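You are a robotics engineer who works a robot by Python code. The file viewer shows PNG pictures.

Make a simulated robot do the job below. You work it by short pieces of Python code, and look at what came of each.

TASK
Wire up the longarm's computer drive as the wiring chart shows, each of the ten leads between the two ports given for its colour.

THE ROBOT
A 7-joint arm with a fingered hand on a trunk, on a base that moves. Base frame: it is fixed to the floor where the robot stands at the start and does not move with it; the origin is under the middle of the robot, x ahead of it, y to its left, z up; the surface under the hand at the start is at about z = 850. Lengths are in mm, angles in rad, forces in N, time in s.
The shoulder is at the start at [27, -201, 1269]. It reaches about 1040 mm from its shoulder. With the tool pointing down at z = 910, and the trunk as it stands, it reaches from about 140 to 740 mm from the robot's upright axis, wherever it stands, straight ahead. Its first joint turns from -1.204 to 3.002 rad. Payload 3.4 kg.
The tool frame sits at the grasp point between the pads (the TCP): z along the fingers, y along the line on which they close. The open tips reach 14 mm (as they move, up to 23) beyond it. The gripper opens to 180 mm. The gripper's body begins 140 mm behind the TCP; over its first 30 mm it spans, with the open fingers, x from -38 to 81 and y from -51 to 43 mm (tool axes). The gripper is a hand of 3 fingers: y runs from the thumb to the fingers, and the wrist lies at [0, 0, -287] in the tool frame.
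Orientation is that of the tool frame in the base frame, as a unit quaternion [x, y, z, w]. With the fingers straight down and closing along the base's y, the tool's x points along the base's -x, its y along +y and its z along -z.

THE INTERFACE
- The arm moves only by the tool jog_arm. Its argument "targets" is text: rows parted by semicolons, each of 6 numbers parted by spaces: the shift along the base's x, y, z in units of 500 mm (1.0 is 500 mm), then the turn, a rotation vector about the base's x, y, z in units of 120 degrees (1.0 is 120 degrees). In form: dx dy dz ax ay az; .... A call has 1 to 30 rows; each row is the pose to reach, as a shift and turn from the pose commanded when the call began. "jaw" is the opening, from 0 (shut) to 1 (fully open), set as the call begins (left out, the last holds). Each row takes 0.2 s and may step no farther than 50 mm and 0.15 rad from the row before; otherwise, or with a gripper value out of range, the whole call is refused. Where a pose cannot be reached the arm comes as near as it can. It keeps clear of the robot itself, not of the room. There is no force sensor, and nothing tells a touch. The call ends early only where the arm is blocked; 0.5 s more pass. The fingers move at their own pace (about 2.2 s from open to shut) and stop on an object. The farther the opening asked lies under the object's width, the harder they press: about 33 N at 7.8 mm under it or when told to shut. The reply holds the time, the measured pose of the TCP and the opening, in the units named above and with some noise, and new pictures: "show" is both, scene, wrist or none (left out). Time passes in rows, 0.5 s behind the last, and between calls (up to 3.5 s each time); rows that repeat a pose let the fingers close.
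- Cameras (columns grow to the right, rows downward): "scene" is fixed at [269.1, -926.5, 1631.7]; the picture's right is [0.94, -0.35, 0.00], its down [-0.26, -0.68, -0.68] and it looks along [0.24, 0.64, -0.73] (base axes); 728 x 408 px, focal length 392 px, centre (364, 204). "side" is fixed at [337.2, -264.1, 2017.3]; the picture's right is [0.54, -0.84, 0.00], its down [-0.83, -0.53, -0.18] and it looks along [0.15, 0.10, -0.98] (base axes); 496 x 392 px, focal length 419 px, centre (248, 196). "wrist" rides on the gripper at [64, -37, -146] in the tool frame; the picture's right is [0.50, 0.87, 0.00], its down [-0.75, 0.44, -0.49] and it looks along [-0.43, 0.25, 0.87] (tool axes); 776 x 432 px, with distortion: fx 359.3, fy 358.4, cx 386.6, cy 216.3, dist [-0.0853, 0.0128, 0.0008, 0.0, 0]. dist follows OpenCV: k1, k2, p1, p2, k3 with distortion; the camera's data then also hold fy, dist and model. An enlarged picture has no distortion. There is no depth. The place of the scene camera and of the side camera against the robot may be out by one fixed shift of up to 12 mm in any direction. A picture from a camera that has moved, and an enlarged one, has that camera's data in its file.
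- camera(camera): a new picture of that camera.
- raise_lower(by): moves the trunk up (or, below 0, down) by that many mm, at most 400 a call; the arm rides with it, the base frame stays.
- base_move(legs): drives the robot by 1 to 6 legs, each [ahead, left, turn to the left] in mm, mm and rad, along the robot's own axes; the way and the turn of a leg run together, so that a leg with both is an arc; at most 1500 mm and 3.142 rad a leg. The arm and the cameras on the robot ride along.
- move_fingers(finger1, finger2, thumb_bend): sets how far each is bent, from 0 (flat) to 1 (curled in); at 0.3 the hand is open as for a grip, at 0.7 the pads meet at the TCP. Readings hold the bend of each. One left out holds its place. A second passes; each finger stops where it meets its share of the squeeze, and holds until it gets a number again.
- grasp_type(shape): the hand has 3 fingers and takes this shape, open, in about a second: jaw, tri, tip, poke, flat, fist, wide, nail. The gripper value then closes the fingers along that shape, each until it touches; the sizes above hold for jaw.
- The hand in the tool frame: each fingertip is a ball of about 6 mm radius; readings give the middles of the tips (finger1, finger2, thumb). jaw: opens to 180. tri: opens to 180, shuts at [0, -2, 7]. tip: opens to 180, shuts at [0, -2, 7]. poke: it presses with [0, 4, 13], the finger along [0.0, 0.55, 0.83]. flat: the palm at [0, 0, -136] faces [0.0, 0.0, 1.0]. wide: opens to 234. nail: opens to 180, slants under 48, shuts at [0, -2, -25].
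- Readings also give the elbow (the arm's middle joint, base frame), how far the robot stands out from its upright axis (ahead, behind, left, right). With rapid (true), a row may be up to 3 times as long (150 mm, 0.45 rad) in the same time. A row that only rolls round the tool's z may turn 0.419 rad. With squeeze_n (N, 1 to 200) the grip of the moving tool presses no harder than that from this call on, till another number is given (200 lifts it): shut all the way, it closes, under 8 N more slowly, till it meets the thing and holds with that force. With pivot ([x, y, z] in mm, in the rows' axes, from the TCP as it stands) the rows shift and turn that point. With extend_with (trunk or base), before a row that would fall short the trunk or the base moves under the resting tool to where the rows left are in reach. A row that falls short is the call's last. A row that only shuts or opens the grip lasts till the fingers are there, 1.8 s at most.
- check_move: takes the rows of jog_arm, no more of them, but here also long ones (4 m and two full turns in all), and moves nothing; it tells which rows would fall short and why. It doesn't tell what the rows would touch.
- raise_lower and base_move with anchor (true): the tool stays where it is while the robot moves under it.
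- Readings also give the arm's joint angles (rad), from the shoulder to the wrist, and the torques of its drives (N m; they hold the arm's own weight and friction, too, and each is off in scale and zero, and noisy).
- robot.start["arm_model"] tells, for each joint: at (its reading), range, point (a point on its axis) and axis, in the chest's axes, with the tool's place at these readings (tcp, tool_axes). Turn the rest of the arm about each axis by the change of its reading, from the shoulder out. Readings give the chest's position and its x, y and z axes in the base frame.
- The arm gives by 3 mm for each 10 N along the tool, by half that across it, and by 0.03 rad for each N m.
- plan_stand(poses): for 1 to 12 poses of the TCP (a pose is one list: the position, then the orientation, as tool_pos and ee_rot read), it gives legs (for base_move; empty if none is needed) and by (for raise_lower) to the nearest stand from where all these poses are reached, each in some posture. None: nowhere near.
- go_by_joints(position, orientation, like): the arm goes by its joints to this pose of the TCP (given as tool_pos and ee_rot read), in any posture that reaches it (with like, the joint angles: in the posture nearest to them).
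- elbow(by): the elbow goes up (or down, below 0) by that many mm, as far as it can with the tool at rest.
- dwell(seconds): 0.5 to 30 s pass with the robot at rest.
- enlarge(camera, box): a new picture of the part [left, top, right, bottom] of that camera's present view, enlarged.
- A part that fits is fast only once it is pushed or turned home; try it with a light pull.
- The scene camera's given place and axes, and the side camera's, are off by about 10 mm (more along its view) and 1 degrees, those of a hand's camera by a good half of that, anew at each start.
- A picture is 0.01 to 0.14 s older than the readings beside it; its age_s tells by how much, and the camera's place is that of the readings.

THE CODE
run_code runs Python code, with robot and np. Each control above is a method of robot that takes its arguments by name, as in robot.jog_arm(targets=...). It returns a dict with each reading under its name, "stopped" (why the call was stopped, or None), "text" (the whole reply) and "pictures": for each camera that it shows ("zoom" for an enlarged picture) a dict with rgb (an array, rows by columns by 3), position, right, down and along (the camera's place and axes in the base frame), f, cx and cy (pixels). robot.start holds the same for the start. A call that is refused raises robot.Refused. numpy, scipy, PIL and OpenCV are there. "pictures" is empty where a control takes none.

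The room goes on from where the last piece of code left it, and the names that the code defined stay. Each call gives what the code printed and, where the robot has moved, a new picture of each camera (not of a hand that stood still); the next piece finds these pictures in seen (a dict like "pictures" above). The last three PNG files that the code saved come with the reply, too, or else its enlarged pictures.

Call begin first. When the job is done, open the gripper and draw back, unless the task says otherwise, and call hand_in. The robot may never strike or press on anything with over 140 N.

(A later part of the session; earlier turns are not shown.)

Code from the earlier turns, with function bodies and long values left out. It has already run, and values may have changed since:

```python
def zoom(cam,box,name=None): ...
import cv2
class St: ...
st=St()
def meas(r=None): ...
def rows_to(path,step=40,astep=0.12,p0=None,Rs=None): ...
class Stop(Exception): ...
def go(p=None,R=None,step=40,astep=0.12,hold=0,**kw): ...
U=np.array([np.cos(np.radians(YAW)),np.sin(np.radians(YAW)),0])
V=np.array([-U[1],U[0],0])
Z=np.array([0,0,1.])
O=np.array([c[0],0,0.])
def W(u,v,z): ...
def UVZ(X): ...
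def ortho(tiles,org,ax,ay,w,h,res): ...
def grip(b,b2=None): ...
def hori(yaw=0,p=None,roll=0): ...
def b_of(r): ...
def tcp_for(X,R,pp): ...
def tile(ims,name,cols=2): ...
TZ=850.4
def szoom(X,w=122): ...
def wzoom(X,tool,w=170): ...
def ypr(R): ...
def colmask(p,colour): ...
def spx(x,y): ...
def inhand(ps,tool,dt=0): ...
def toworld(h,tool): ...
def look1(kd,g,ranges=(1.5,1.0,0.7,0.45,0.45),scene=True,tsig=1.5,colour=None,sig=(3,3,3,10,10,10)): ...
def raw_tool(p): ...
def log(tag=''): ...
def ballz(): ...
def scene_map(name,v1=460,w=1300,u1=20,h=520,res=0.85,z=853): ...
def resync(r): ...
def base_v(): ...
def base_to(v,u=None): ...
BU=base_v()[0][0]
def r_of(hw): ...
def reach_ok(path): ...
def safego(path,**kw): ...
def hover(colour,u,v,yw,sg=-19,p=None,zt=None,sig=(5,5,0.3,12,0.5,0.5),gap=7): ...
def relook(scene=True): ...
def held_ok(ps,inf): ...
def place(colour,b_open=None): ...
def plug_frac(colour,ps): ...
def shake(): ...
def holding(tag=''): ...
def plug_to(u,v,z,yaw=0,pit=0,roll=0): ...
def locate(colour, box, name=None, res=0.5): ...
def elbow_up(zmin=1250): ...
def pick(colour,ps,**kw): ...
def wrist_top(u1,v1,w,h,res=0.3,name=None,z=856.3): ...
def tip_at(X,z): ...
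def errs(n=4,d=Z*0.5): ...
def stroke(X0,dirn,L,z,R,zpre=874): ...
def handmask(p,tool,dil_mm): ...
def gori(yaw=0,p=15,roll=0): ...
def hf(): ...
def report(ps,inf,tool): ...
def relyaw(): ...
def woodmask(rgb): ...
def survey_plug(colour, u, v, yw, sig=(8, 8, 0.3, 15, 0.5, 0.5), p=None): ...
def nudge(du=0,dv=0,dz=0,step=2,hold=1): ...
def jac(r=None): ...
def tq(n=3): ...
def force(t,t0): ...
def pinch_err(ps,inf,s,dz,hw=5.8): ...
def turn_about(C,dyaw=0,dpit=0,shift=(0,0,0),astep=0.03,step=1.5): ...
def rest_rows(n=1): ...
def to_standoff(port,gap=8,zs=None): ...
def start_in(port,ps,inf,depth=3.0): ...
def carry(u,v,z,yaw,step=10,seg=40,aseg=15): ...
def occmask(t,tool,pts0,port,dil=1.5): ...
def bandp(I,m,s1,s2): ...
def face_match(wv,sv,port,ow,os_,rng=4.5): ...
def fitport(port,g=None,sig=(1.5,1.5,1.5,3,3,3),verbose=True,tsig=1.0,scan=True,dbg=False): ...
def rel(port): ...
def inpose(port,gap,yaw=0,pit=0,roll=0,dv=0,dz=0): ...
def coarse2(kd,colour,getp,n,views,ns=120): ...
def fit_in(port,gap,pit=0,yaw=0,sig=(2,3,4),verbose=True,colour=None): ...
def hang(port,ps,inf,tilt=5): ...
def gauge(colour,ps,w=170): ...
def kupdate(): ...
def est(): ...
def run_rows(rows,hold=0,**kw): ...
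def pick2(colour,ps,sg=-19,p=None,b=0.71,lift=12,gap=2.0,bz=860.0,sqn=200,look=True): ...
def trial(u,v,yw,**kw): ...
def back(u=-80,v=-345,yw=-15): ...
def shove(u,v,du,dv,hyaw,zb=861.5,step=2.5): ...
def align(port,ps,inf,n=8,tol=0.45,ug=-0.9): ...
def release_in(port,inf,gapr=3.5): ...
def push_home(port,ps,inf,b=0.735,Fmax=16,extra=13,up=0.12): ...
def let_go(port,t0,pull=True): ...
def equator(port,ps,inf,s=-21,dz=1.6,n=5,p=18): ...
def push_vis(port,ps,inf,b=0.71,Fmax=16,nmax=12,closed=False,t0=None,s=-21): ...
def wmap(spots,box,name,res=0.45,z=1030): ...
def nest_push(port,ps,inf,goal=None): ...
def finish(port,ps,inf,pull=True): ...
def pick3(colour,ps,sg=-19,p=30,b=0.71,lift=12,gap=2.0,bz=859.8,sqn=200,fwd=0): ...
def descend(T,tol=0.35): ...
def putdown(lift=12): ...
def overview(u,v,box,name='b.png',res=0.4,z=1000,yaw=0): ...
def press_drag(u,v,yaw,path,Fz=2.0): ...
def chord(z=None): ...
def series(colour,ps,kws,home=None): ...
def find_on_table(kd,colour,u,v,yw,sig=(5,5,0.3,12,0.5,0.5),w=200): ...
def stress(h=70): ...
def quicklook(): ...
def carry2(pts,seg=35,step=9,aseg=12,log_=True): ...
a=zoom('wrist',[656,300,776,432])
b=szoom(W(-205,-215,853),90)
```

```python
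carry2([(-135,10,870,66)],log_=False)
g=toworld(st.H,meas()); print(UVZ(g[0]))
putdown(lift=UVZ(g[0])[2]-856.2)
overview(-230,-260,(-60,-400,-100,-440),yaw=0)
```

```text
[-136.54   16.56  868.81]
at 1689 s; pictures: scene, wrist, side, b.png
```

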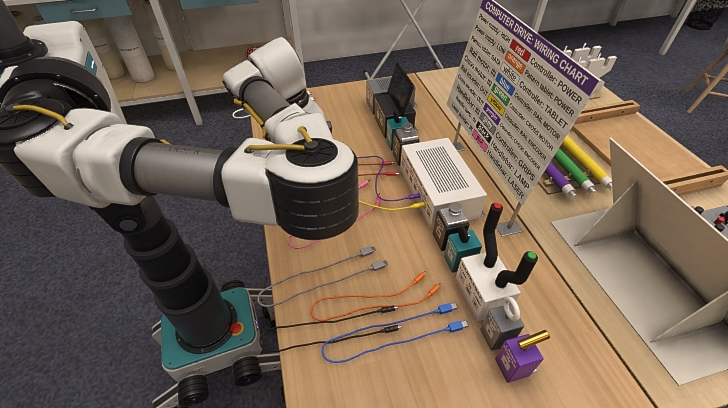

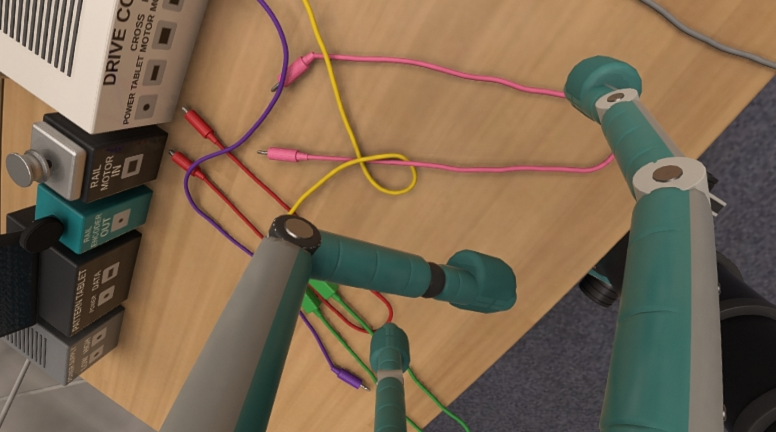

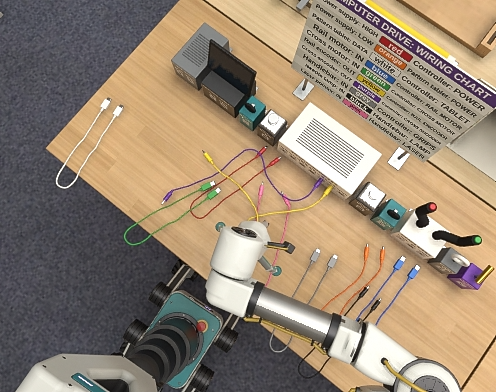

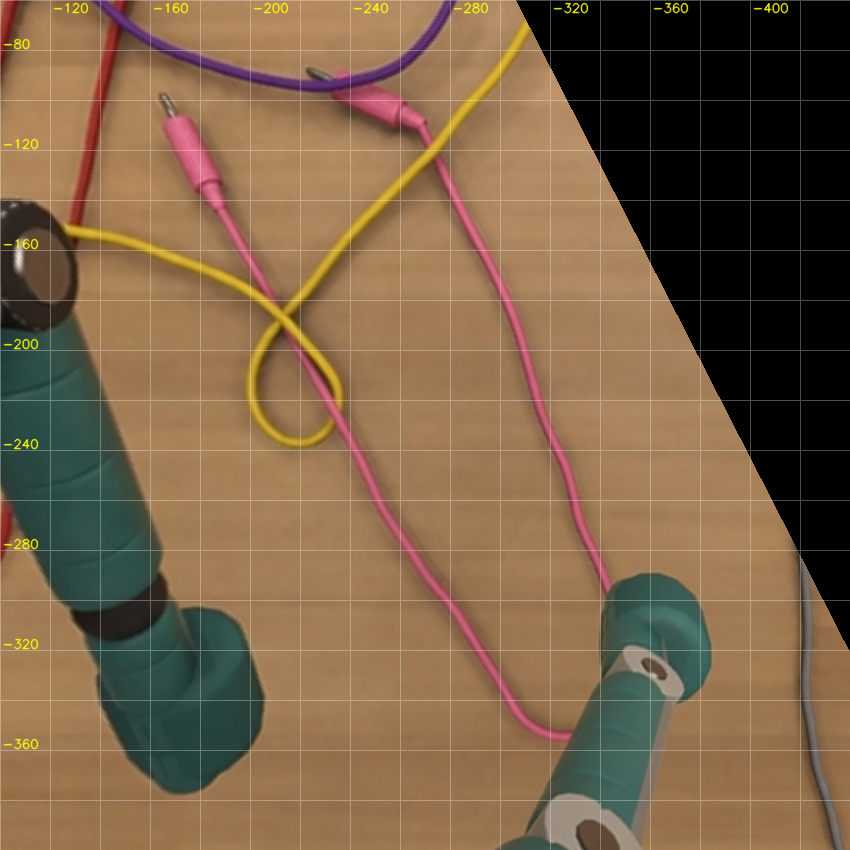

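```python
im=press_drag(-263,-253,28,[(-305,-277),(-345,-310),(-360,-365)])
overview(-230,-270,(-60,-420,-80,-460),yaw=0)
```

```text
pressed: ball z 858.4 [ 1.1  1.3 -2.9]
   [-2.1 -0.7 -0.3] [[5.3, 1.6, 6.5], [-8.0, -12.1, 8.0]]
   [-8.5 -4.2 -5.3] [[5.1, 6.0, 6.3], [-5.2, 3.2, 7.5]]
   [-8.1 -4.7 -8.6] [[6.4, 14.0, 5.4], [-3.3, 4.1, 8.2]]
elbow low [269.5, -463.8, 1028.3]
Traceback (most recent call last):
  File "code153", line 2, in <module>
    overview(-230,-270,(-60,-420,-80,-460),yaw=0)
    ~~~~~~~~^^^^^^^^^^^^^^^^^^^^^^^^^^^^^^^^^^^^^
  File "code136", line 2, in overview
    grip(b_of(42)); go(st.p*[1,1,0]+Z*max(st.p[2],z-30),step=25); safego([(W(u,v,z),hori(yaw,15))]); fingers(finger1=0.3,finger2=0.3)
                                                                  ~~~~~~^^^^^^^^^^^^^^^^^^^^^^^^^^^
  File "code41", line 9, in safego
    if r['elbow'][2]<1080: print('elbow low',r['elbow']); raise Stop('elbow')
                                                          ^^^^^^^^^^^^^^^^^^^
Stop: elbow
at 1714 s; pictures: scene, wrist, side, 2830_zoom.png
```

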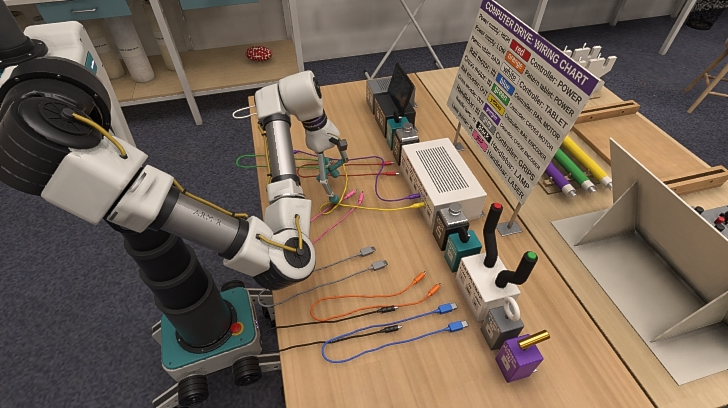

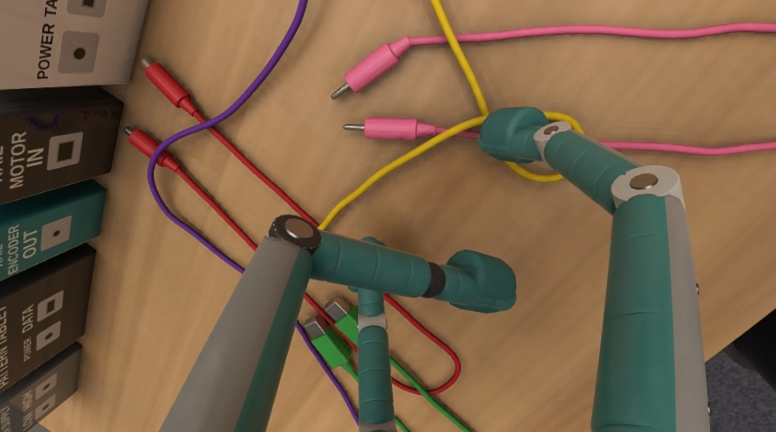

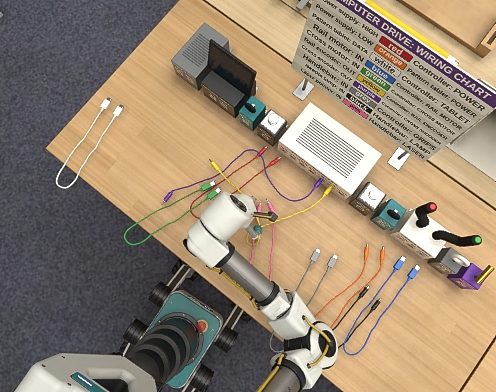

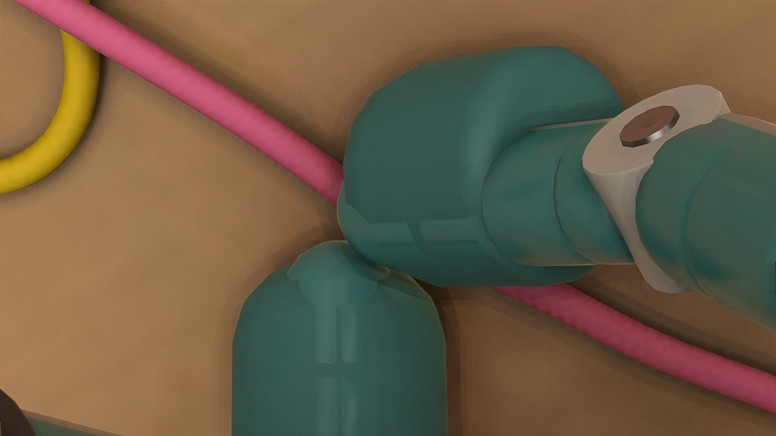

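```python
elbow_up(1300); print(st.last['elbow'],st.last['joint angles'])
resync(st.last)
def find_cable(colour,u,v,R=16,w=260):
    tool=meas(); t=wzoom(W(u,v,TZ+2),tool,w); res=0.25; n=int(2*R/res)
    top=ortho([t],W(u+R,v+R,TZ+2),-V,-U,2*R,2*R,res); m=colmask(dict(rgb=top),colour).astype(np.uint8)
    m=cv2.morphologyEx(m,cv2.MORPH_OPEN,np.ones((3,3),np.uint8)); y,x=np.nonzero(m); P=np.c_[u+R-y*res,v+R-x*res]
    if len(P)<300: tile([top,t],'a.png',2); raise Stop('cable not found')
    d=np.linalg.norm(P-[u,v],axis=1); c=P[d<np.percentile(d,2)+0.1].mean(0)
    for it in range(3):
        Q=P[np.linalg.norm(P-c,axis=1)<9]; mu=Q.mean(0); ev,E=np.linalg.eigh(np.cov(Q.T)); a=E[:,1]*np.sign(E[0,1]+1e-9); c=mu+a*((c-mu)@a)
    yw=np.degrees(np.arctan2(a[1],a[0])); top=top.copy()
    q=[(int((v+R-p[1])/res),int((u+R-p[0])/res)) for p in (c-8*a,c+8*a)]; cv2.line(top,*q,(0,255,255),1)
    print('cable at',c.round(1),'yaw %.0f width %.1f'%(yw,np.sqrt(ev[0]*12))); return c,yw,cv2.resize(top,None,fx=3,fy=3)
def cord_down(colour,u,v,yw,p=15,hg=11,Ft=1.2):
    R=hori(yw,p); pp=np.array([0,4,7.0]); grip(b_of(30))
    tp=lambda a,b,z,R: tcp_for(W(a,b,z),R,pp); zt=max(st.p[2],925); t=tp(u,v,885,R)
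    safego([(st.p*[1,1,0]+Z*zt,st.R),(t*[1,1,0]+Z*zt,R),(t,R)]); go(st.p+tp(u,v,877,R)-est(),step=4,hold=1)
    c,y2,im=find_cable(colour,u,v); y2=y2+180*round((yw-y2)/180); c=c+UVZ((est()-meas()[0])+O)[:2]; R=hori(y2,p)
    go(st.p+tp(*c,872,R)-est(),R,step=4); grip(b_of(hg/0.866))
    for z in (867,864,862): go(st.p+tp(*c,z,R)-est(),step=3)
    t0=tq(3)
    for k in range(9):
        e=tp(*c,860,R)-est(); go(st.p+e*[.4,.4,0]-Z*(1.2 if k<2 else 0.7),step=2); F=force(tq(2),t0)
        if F[2]<-Ft: break
    print('down: ball z %.1f'%(est()+R.apply(pp))[2],F.round(1),'err',UVZ(est()-tp(*c,860,R)+O)[:2].round(1))
    return c,y2,im,t0
c,y2,im,t0=cord_down('pink',-270,-258,28)
z1=zoom('wrist',[310,140,480,235])
grip(0.71); print(st.last['fingertips'],force(tq(2),t0).round(1)); z2=zoom('wrist',[310,140,480,235])
go(st.p+Z*12,step=20); print(st.last['fingertips']); z3=zoom('wrist',[310,140,480,235])
tile([im,z1,z2,z3],'a.png',2)
```

```text
elbow 1028.3 -> [371.9, -491.8, 1324.5]
[371.9, -491.8, 1324.5] [1.705, 0.405, -2.107, 2.15, 1.117, -1.201, -1.176]
cable at [-268.3 -260.7] yaw 32 width 3.8
down: ball z 858.9 [ 0.5  1.  -1.7] err [ 0.7 -0.4]
[[7.6, 1.8, 7.3], [-7.3, 2.4, 6.4], [0.0, 53.0, -38.0]] [-0.2 -0.2  0.4]
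[[7.6, 1.8, 7.3], [-7.3, 2.4, 6.4], [0.0, 53.0, -38.0]]
at 1731 s; pictures: scene, wrist, side, a.png
```

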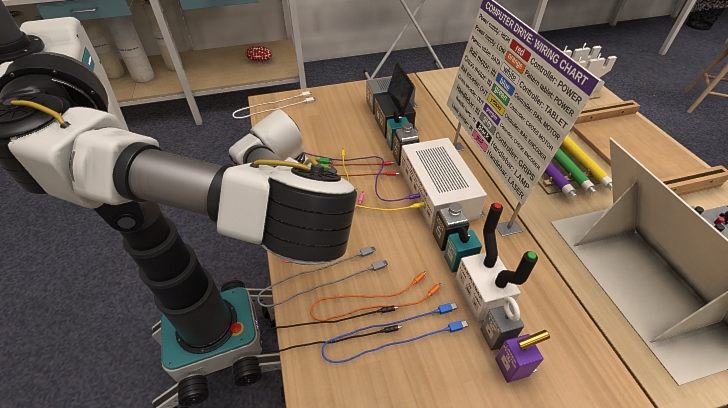

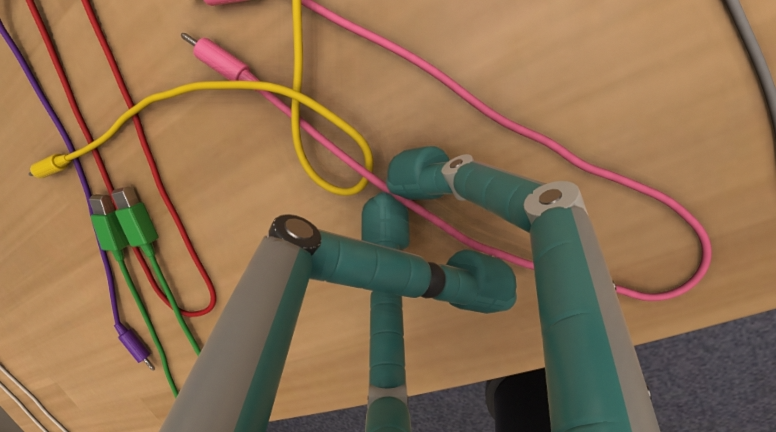

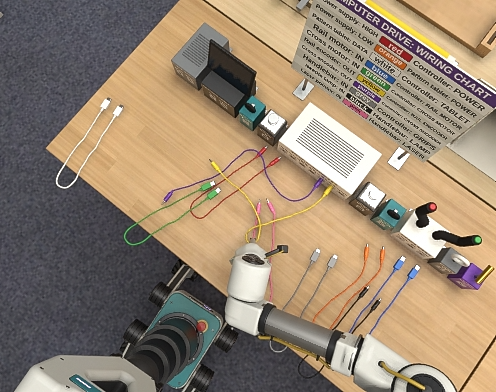

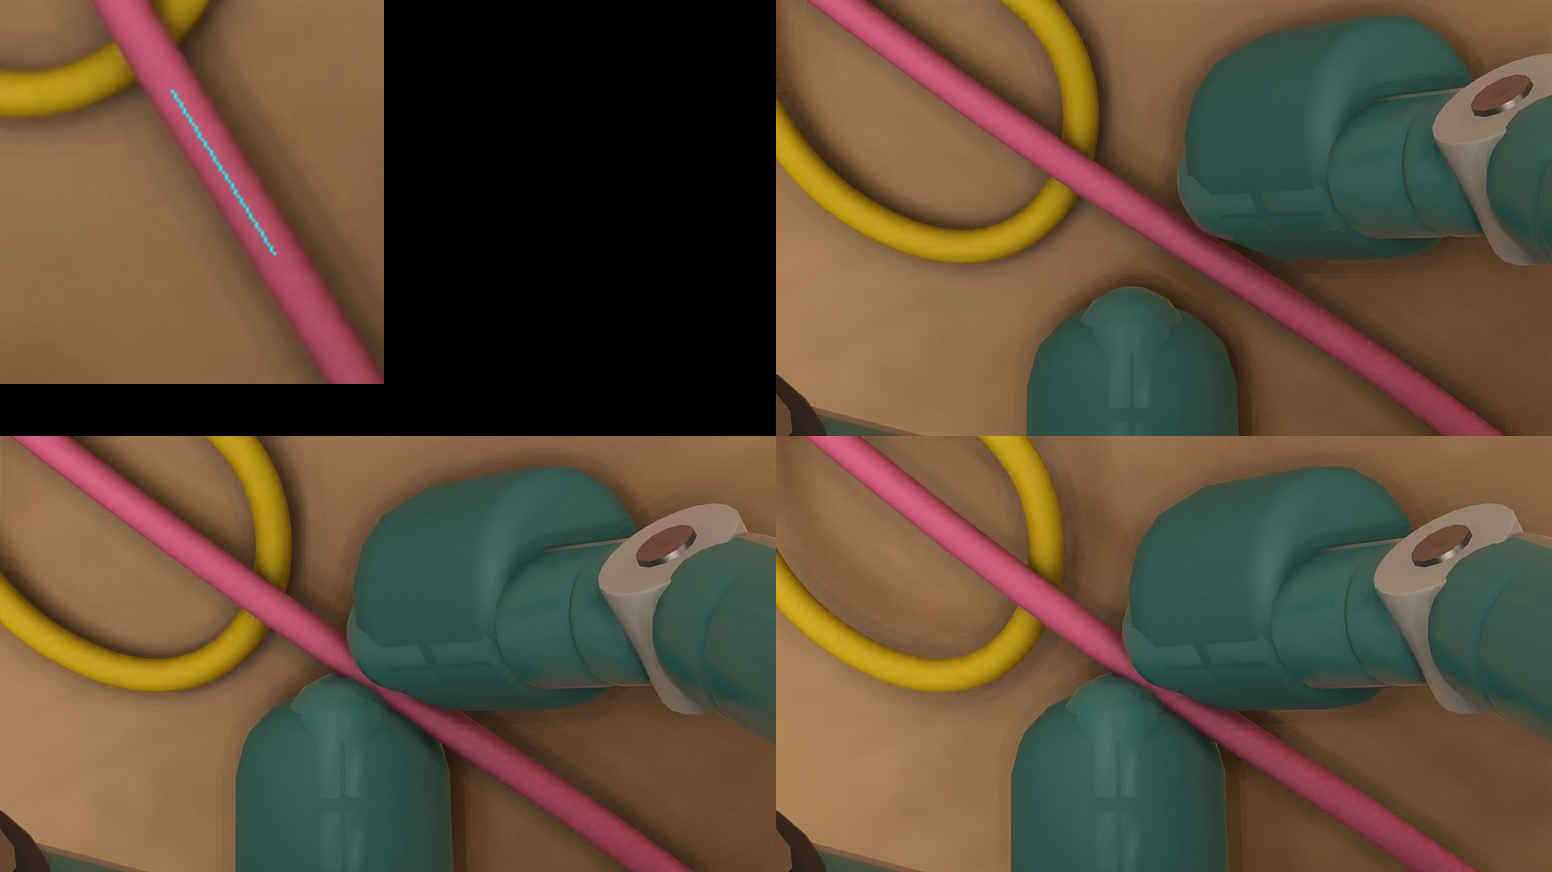

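```python
ims=[]
for k in range(3):
    go(st.p-U*22-V*17+Z*12,step=8); ims.append(zoom('wrist',[130,0,600,264])); print(st.last['fingertips'][:2],st.last['elbow'])
tile(ims,'a.png',2)
```

```text
[[7.6, 1.8, 7.3], [-7.3, 2.4, 6.4]] [166.6, -581.8, 1020.1]
[[7.6, 1.8, 7.3], [-7.3, 2.4, 6.4]] [128.0, -531.7, 971.8]
[[7.6, 1.8, 7.3], [-7.3, 2.4, 6.4]] [126.2, -531.9, 972.8]
at 1736 s; pictures: scene, wrist, side, a.png
```

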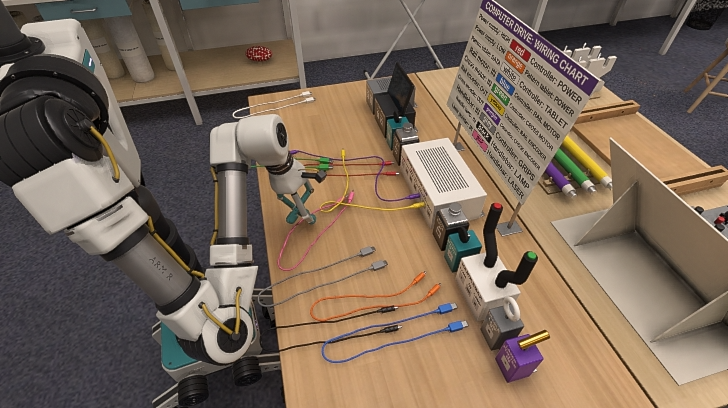

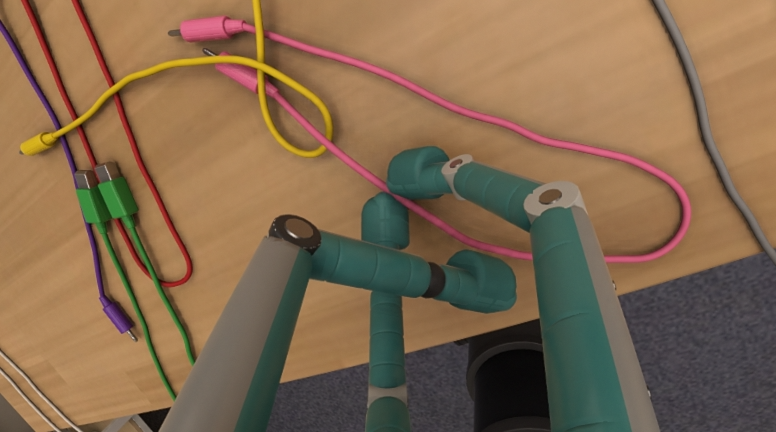

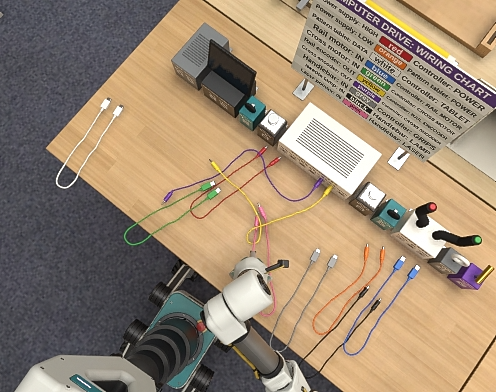

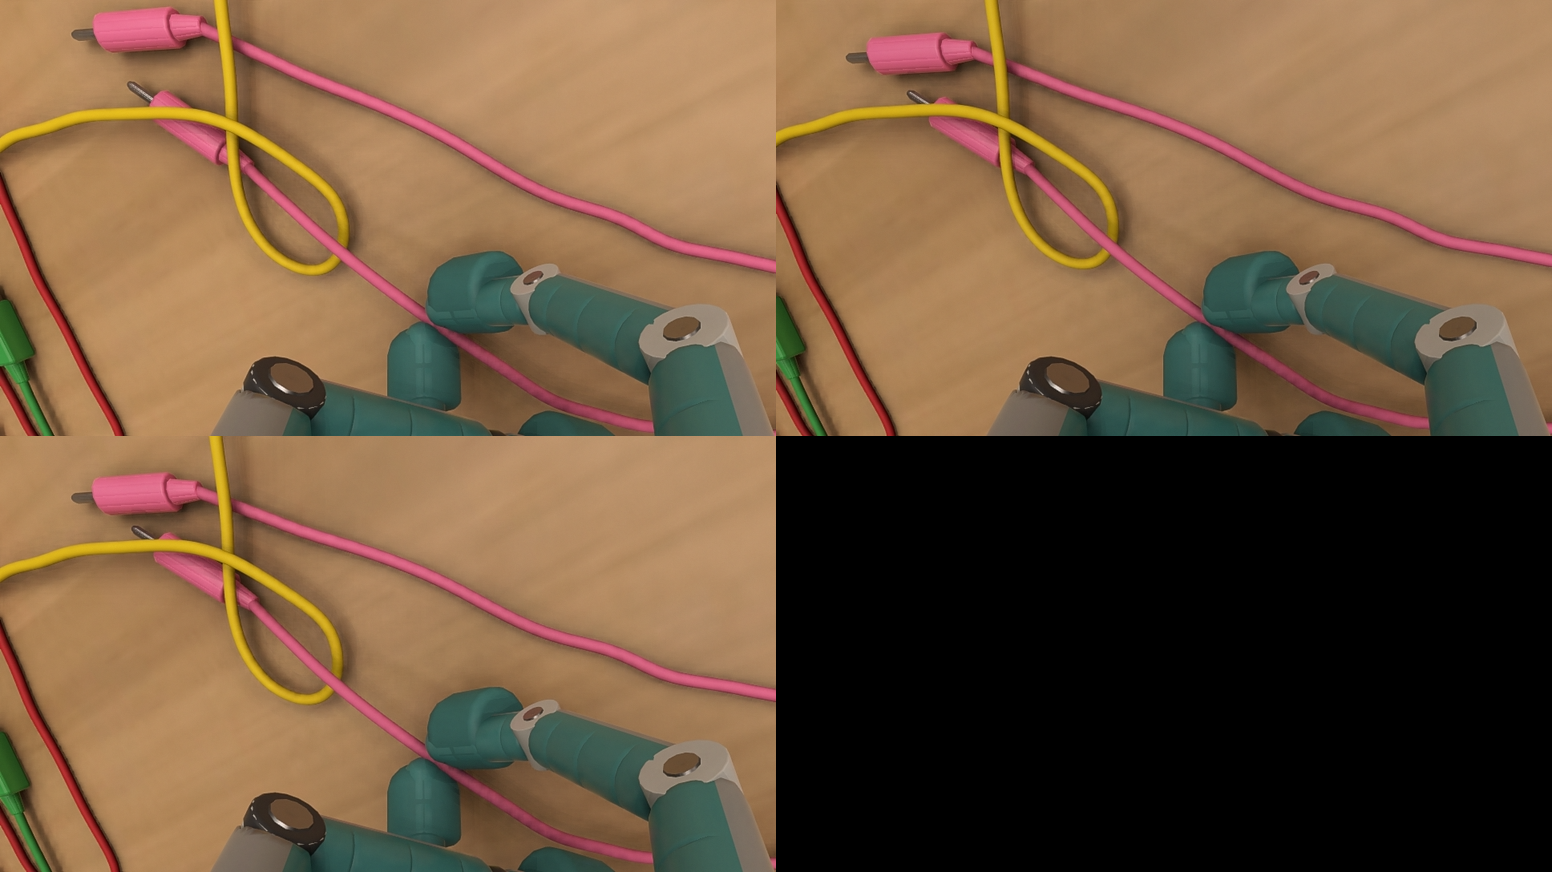

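```python
print(st.last['joint angles'],UVZ(meas()[0]),UVZ(st.p))
r=robot.base_move(legs=[[-70,-45,0]]); resync(r); st.kb=None; print(r['stopped'],r['robot x, y, heading'],UVZ(st.p))
ims=[zoom('wrist',[130,0,600,264])]
tile(ims,'a.png',2)
```

```text
[0.309, 0.51, -0.819, 2.512, 0.511, -2.012, -2.44] [-290.92 -280.27  893.3 ] [-332.08 -307.42  917.06]
None [-90.3, -209.3, -0.002] [-360.52 -326.01  894.1 ]
at 1739 s; pictures: scene, wrist, side, a.png
```

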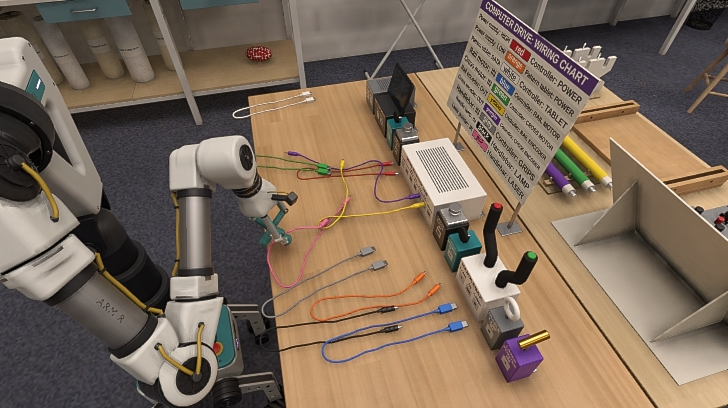

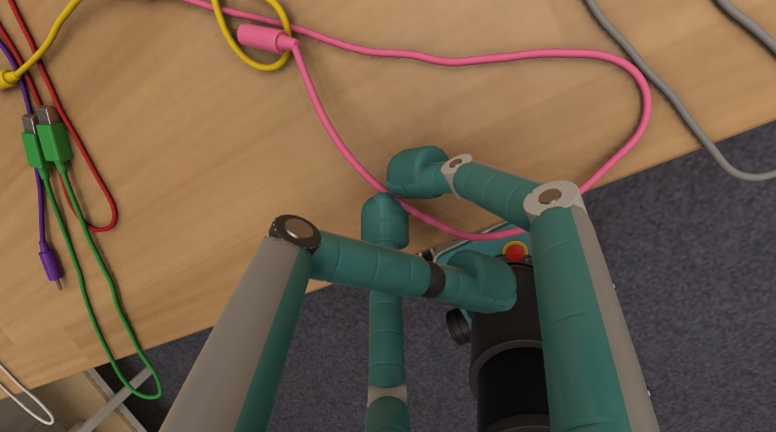

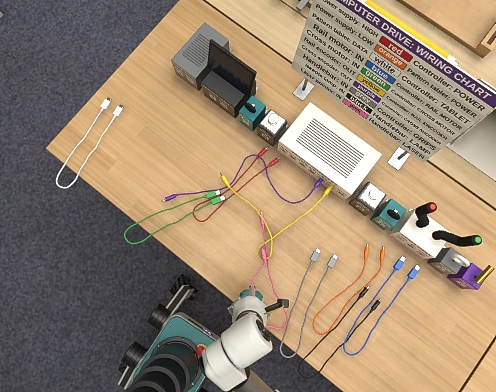

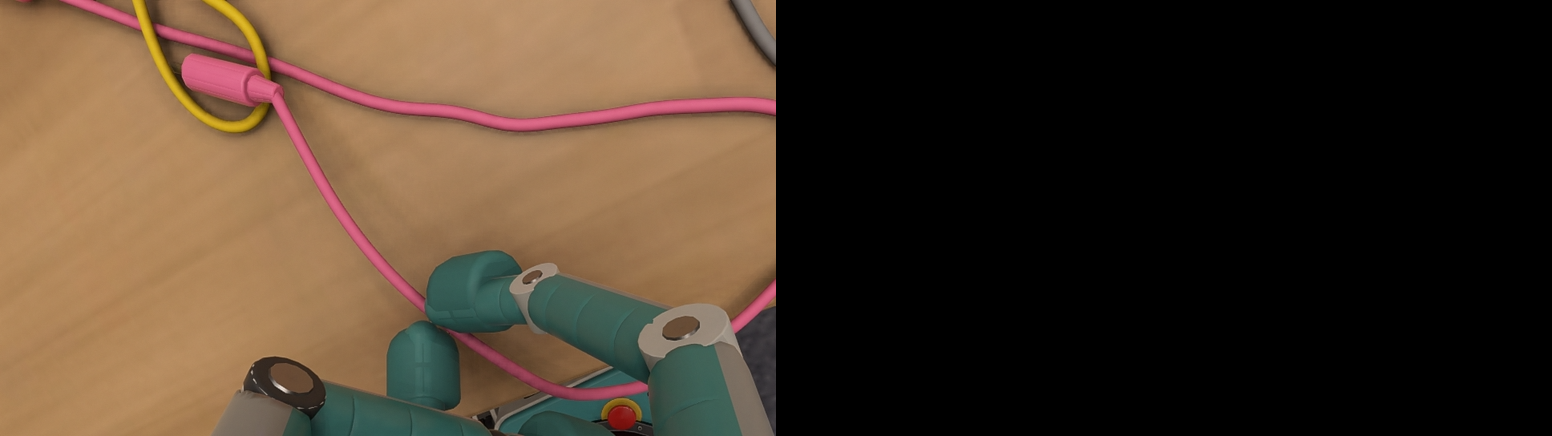

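```python
def G(u,v,z,R=None,step=15,**kw):
    rows=rows_to([(W(u,v,z),R)],150,0.45); reach_ok(rows[:30]); r=go(W(u,v,z),R,step=step,**kw)
    print(UVZ(meas()[0]).round(0),'elbow',r['elbow'],'j',np.round(r['joint angles'],2),r['fingertips'][:2],r['stopped']); return r
G(-310,-330,960)
G(-290,-350,1010)
elbow_up(1300)
```

```text
[-311. -334.  960.] elbow [146.3, -623.8, 1055.2] j [ 0.67  0.65 -0.88  2.48  0.89 -1.96 -2.25] [[7.6, 1.8, 7.3], [-6.8, 2.3, 6.5]] None
[-291. -354. 1011.] elbow [173.7, -666.7, 1143.8] j [ 0.96  0.81 -0.98  2.48  1.15 -1.83 -2.17] [[7.6, 1.8, 7.3], [-6.8, 2.3, 6.5]] None
elbow 1143.8 -> [183.7, -704.3, 1290.1]
at 1748 s; pictures: scene, wrist, side
```

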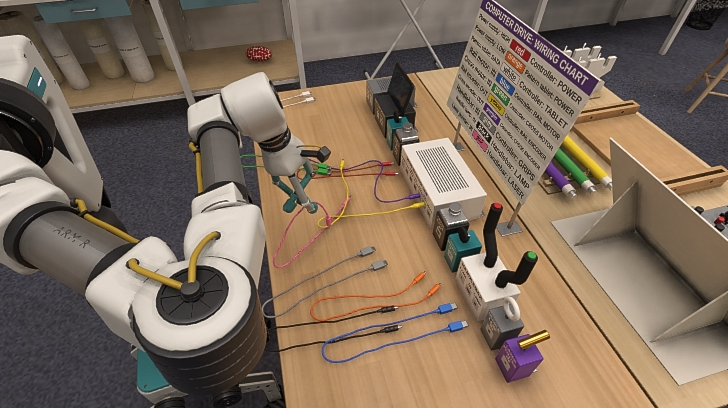

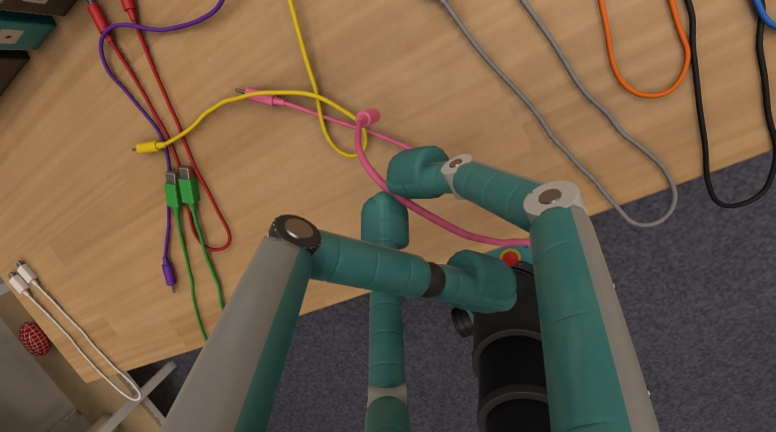

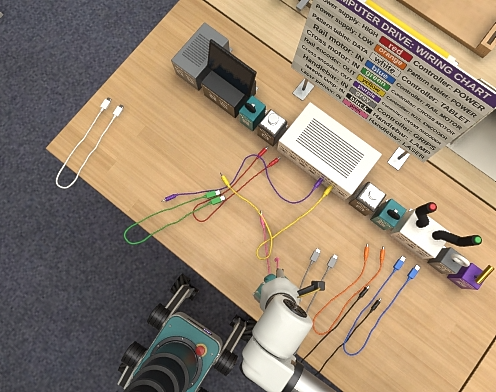

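```python
resync(st.last)
ims=[szoom(W(-220,-230,853),130)]
r=robot.raise_lower(by=120); resync(r); print(r['stopped'],UVZ(st.p),r['elbow'],r['joint angles'])
G(-270,-440,1150); ims.append(szoom(W(-220,-260,853),130))
G(-260,-470,1200); ims.append(szoom(W(-220,-260,853),130))
tile(ims,'a.png',2)
```

```text
None [-290.13 -352.65 1129.  ] [175.7, -697.0, 1353.3] [1.29, 0.92, -1.353, 2.47, 1.23, -1.569, -2.093]
[-271. -437. 1154.] elbow [110.6, -748.6, 1377.0] j [ 1.31  1.14 -1.27  2.45  1.36 -1.52 -2.32] [[7.6, 1.8, 7.3], [-6.8, 2.3, 6.5]] None
[-261. -469. 1203.] elbow [95.2, -758.0, 1396.9] j [ 1.39  1.2  -1.18  2.41  1.51 -1.57 -2.41] [[7.6, 1.8, 7.3], [-6.8, 2.3, 6.5]] None
at 1755 s; pictures: scene, wrist, side, a.png
```

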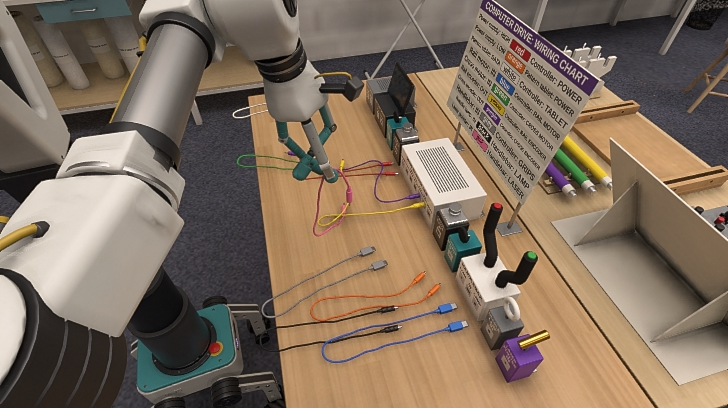

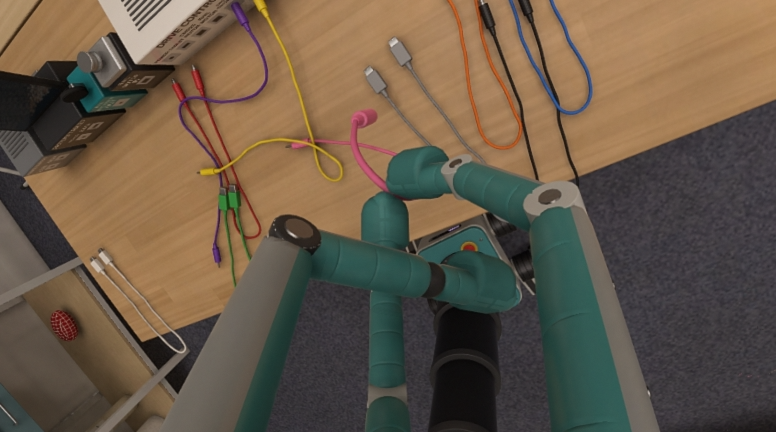

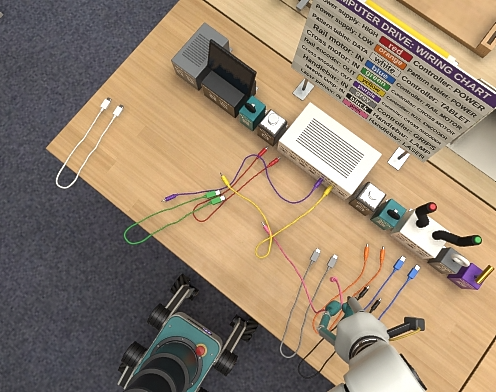

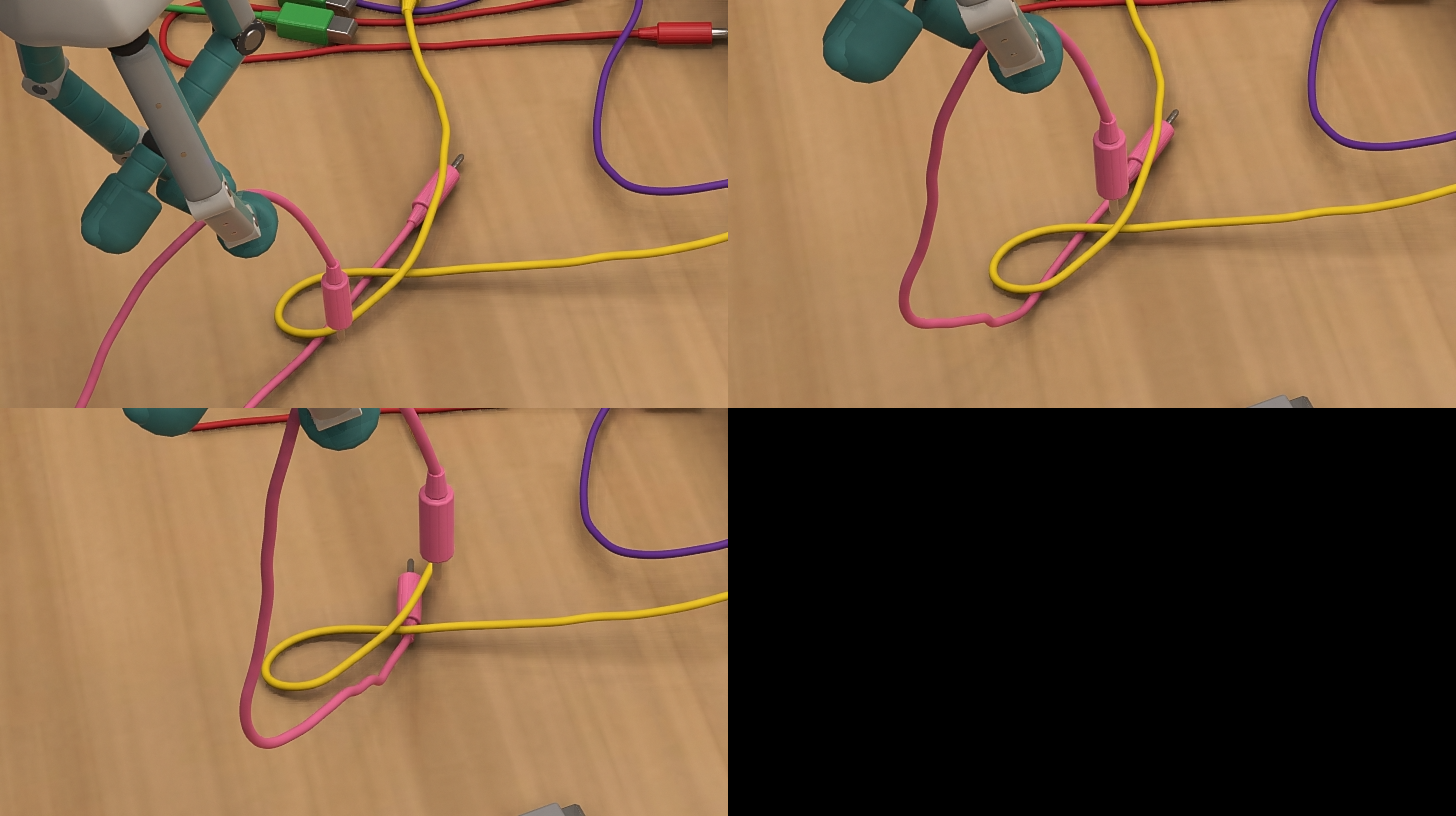

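```python
ims=[]
G(-260,-530,1235,step=12); ims.append(szoom(W(-220,-260,853),130))
G(-250,-490,1310,step=12); ims.append(szoom(W(-220,-300,870),150))
G(-240,-480,1370,step=12); ims.append(szoom(W(-220,-380,900),220))
tile(ims,'a.png',2)
```

```text
[-261. -532. 1238.] elbow [52.3, -777.2, 1416.3] j [ 1.42  1.33 -1.11  2.37  1.63 -1.6  -2.57] [[7.6, 1.8, 7.3], [-6.8, 2.3, 6.5]] None
[-250. -491. 1310.] elbow [110.5, -749.8, 1434.2] j [ 1.54  1.16 -1.03  2.28  1.74 -1.76 -2.46] [[7.6, 1.8, 7.3], [-6.8, 2.3, 6.5]] None
[-240. -481. 1370.] elbow [138.9, -729.9, 1460.2] j [ 1.65  1.06 -0.99  2.16  1.82 -1.88 -2.44] [[7.6, 1.8, 7.3], [-6.8, 2.3, 6.5]] None
at 1763 s; pictures: scene, wrist, side, a.png
```

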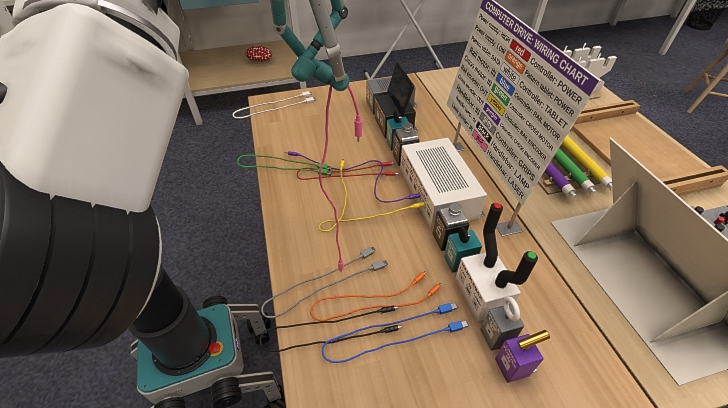

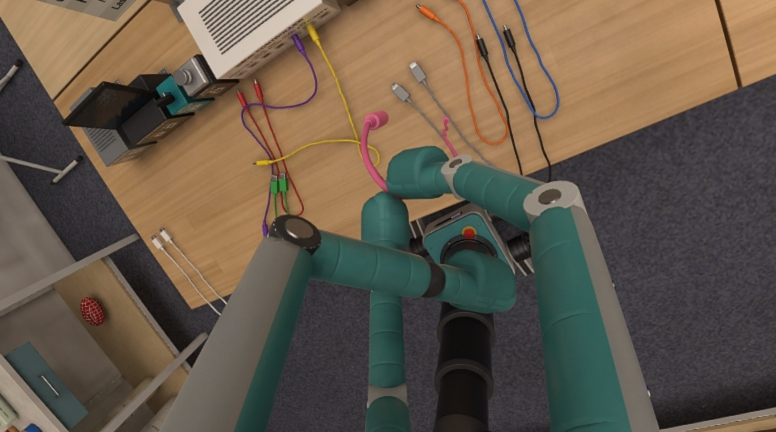

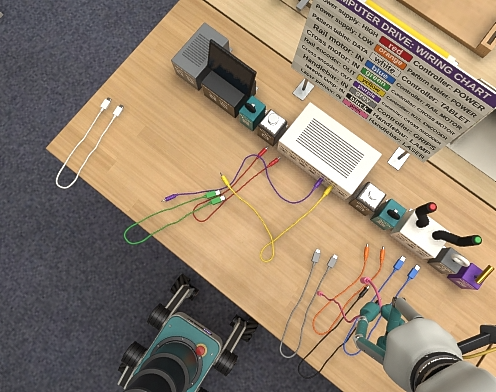

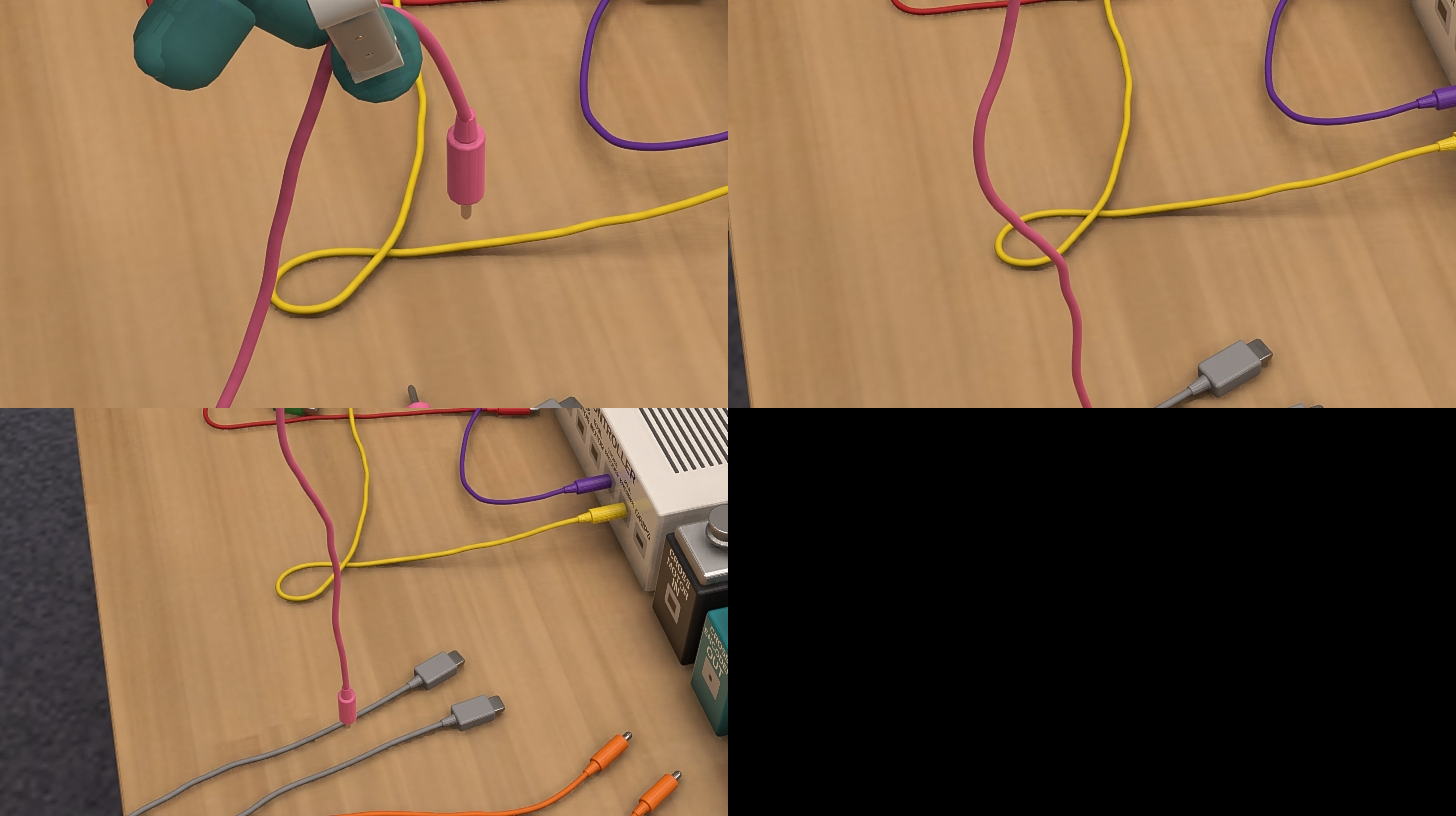

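```python
G(-200,-430,1375,hori(0,15),step=12)
print(BU)
base_to(-540,u=-720); st.kb=None
G(-120,-700,1375,step=12); st.last=robot.dwell(seconds=2)
G(-70,-705,1335,step=8); st.last=robot.dwell(seconds=2)
```

```text
[-201. -428. 1377.] elbow [182.3, -682.5, 1518.7] j [ 1.91  0.87 -1.35  2.07  1.74 -1.82 -1.83] [[7.6, 1.8, 7.3], [-6.8, 2.3, 6.5]] None
-683.2114852373018
base None [-88.9, -466.0, -0.006] (array([-723.42, -540.51]), -0.006) tool [-172.1  -693.52 1374.5 ]
[-118. -703. 1375.] elbow [199.0, -931.2, 1513.0] j [ 1.87  0.83 -1.36  1.91  1.66 -1.81 -1.97] [[7.6, 1.8, 7.3], [-6.8, 2.3, 6.5]] None
[ -71. -697. 1336.] elbow [215.7, -916.8, 1500.4] j [ 1.82  0.78 -1.42  1.79  1.57 -1.73 -2.05] [[7.6, 1.8, 7.3], [-6.8, 2.3, 6.5]] None
at 1780 s; pictures: scene, wrist, side
```

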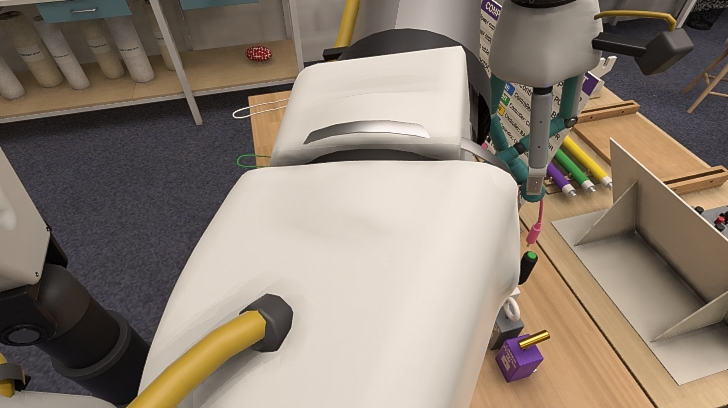

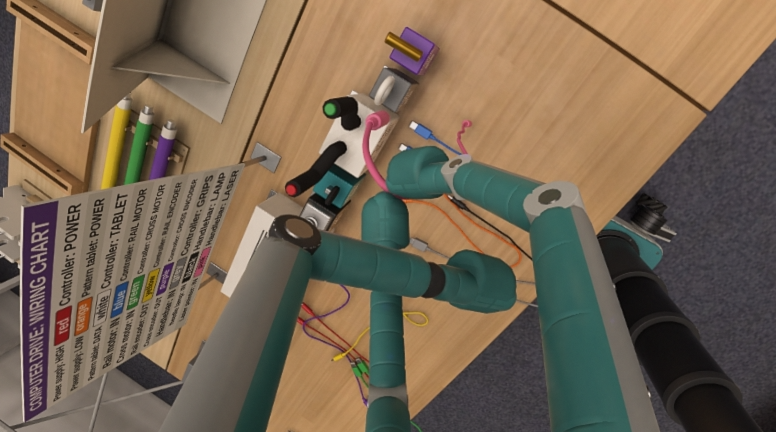

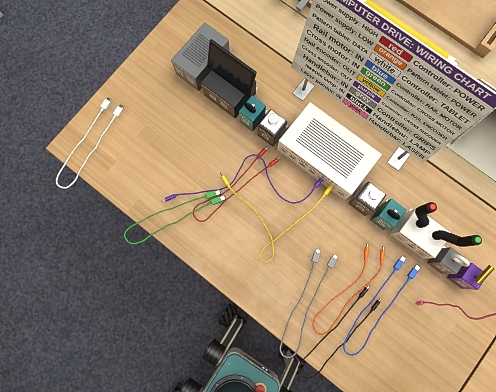

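```python
G(-170,-720,1275,step=12)
r=robot.raise_lower(by=-120,anchor=True); resync(r); print(r['stopped'],UVZ(st.p),r['elbow'])
G(-260,-730,1170,step=15); G(-285,-750,1090,step=15); 
ims=[zoom('wrist',[0,0,776,432])]
G(-200,-790,1030,step=15); G(-125,-785,1005,step=12); st.last=robot.dwell(seconds=1)
```

```text
[-171. -712. 1275.] elbow [163.6, -975.5, 1469.1] j [ 1.74  1.   -1.42  2.21  1.56 -1.68 -1.84] [[7.6, 1.8, 7.3], [-6.8, 2.3, 6.5]] None
None [-170.36 -711.94 1275.9 ] [174.4, -949.5, 1402.7]
[-261. -731. 1169.] elbow [110.2, -1002.8, 1364.2] j [ 1.88  1.15 -1.43  2.47  1.71 -1.7  -1.73] [[7.6, 1.8, 7.3], [-6.8, 2.3, 6.5]] None
NOT IN REACH: would fall short: row 1 (row 1: joint 4 at its end (1 is at the shoulder); short by 61.0 mm and 0.0 rad; another posture of the arm reaches the last pose; with extend_with the robot looks for a place from which the rows are in reach)
fingertips at the last pose, as now bent (base frame): [[325.0, -7
Traceback (most recent call last):
  File "code161", line 3, in <module>
    G(-260,-730,1170,step=15); G(-285,-750,1090,step=15);
                               ~^^^^^^^^^^^^^^^^^^^^^^^^
  File "code157", line 2, in G
    rows=rows_to([(W(u,v,z),R)],150,0.45); reach_ok(rows[:30]); r=go(W(u,v,z),R,step=step,**kw)
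                                           ~~~~~~~~^^^^^^^^^^^
  File "code41", line 6, in reach_ok
    if not t.startswith('every'): print('NOT IN REACH:',t[:300]); raise Stop('reach')
                                                                  ^^^^^^^^^^^^^^^^^^^
Stop: reach
at 1788 s; pictures: scene, wrist, side
```

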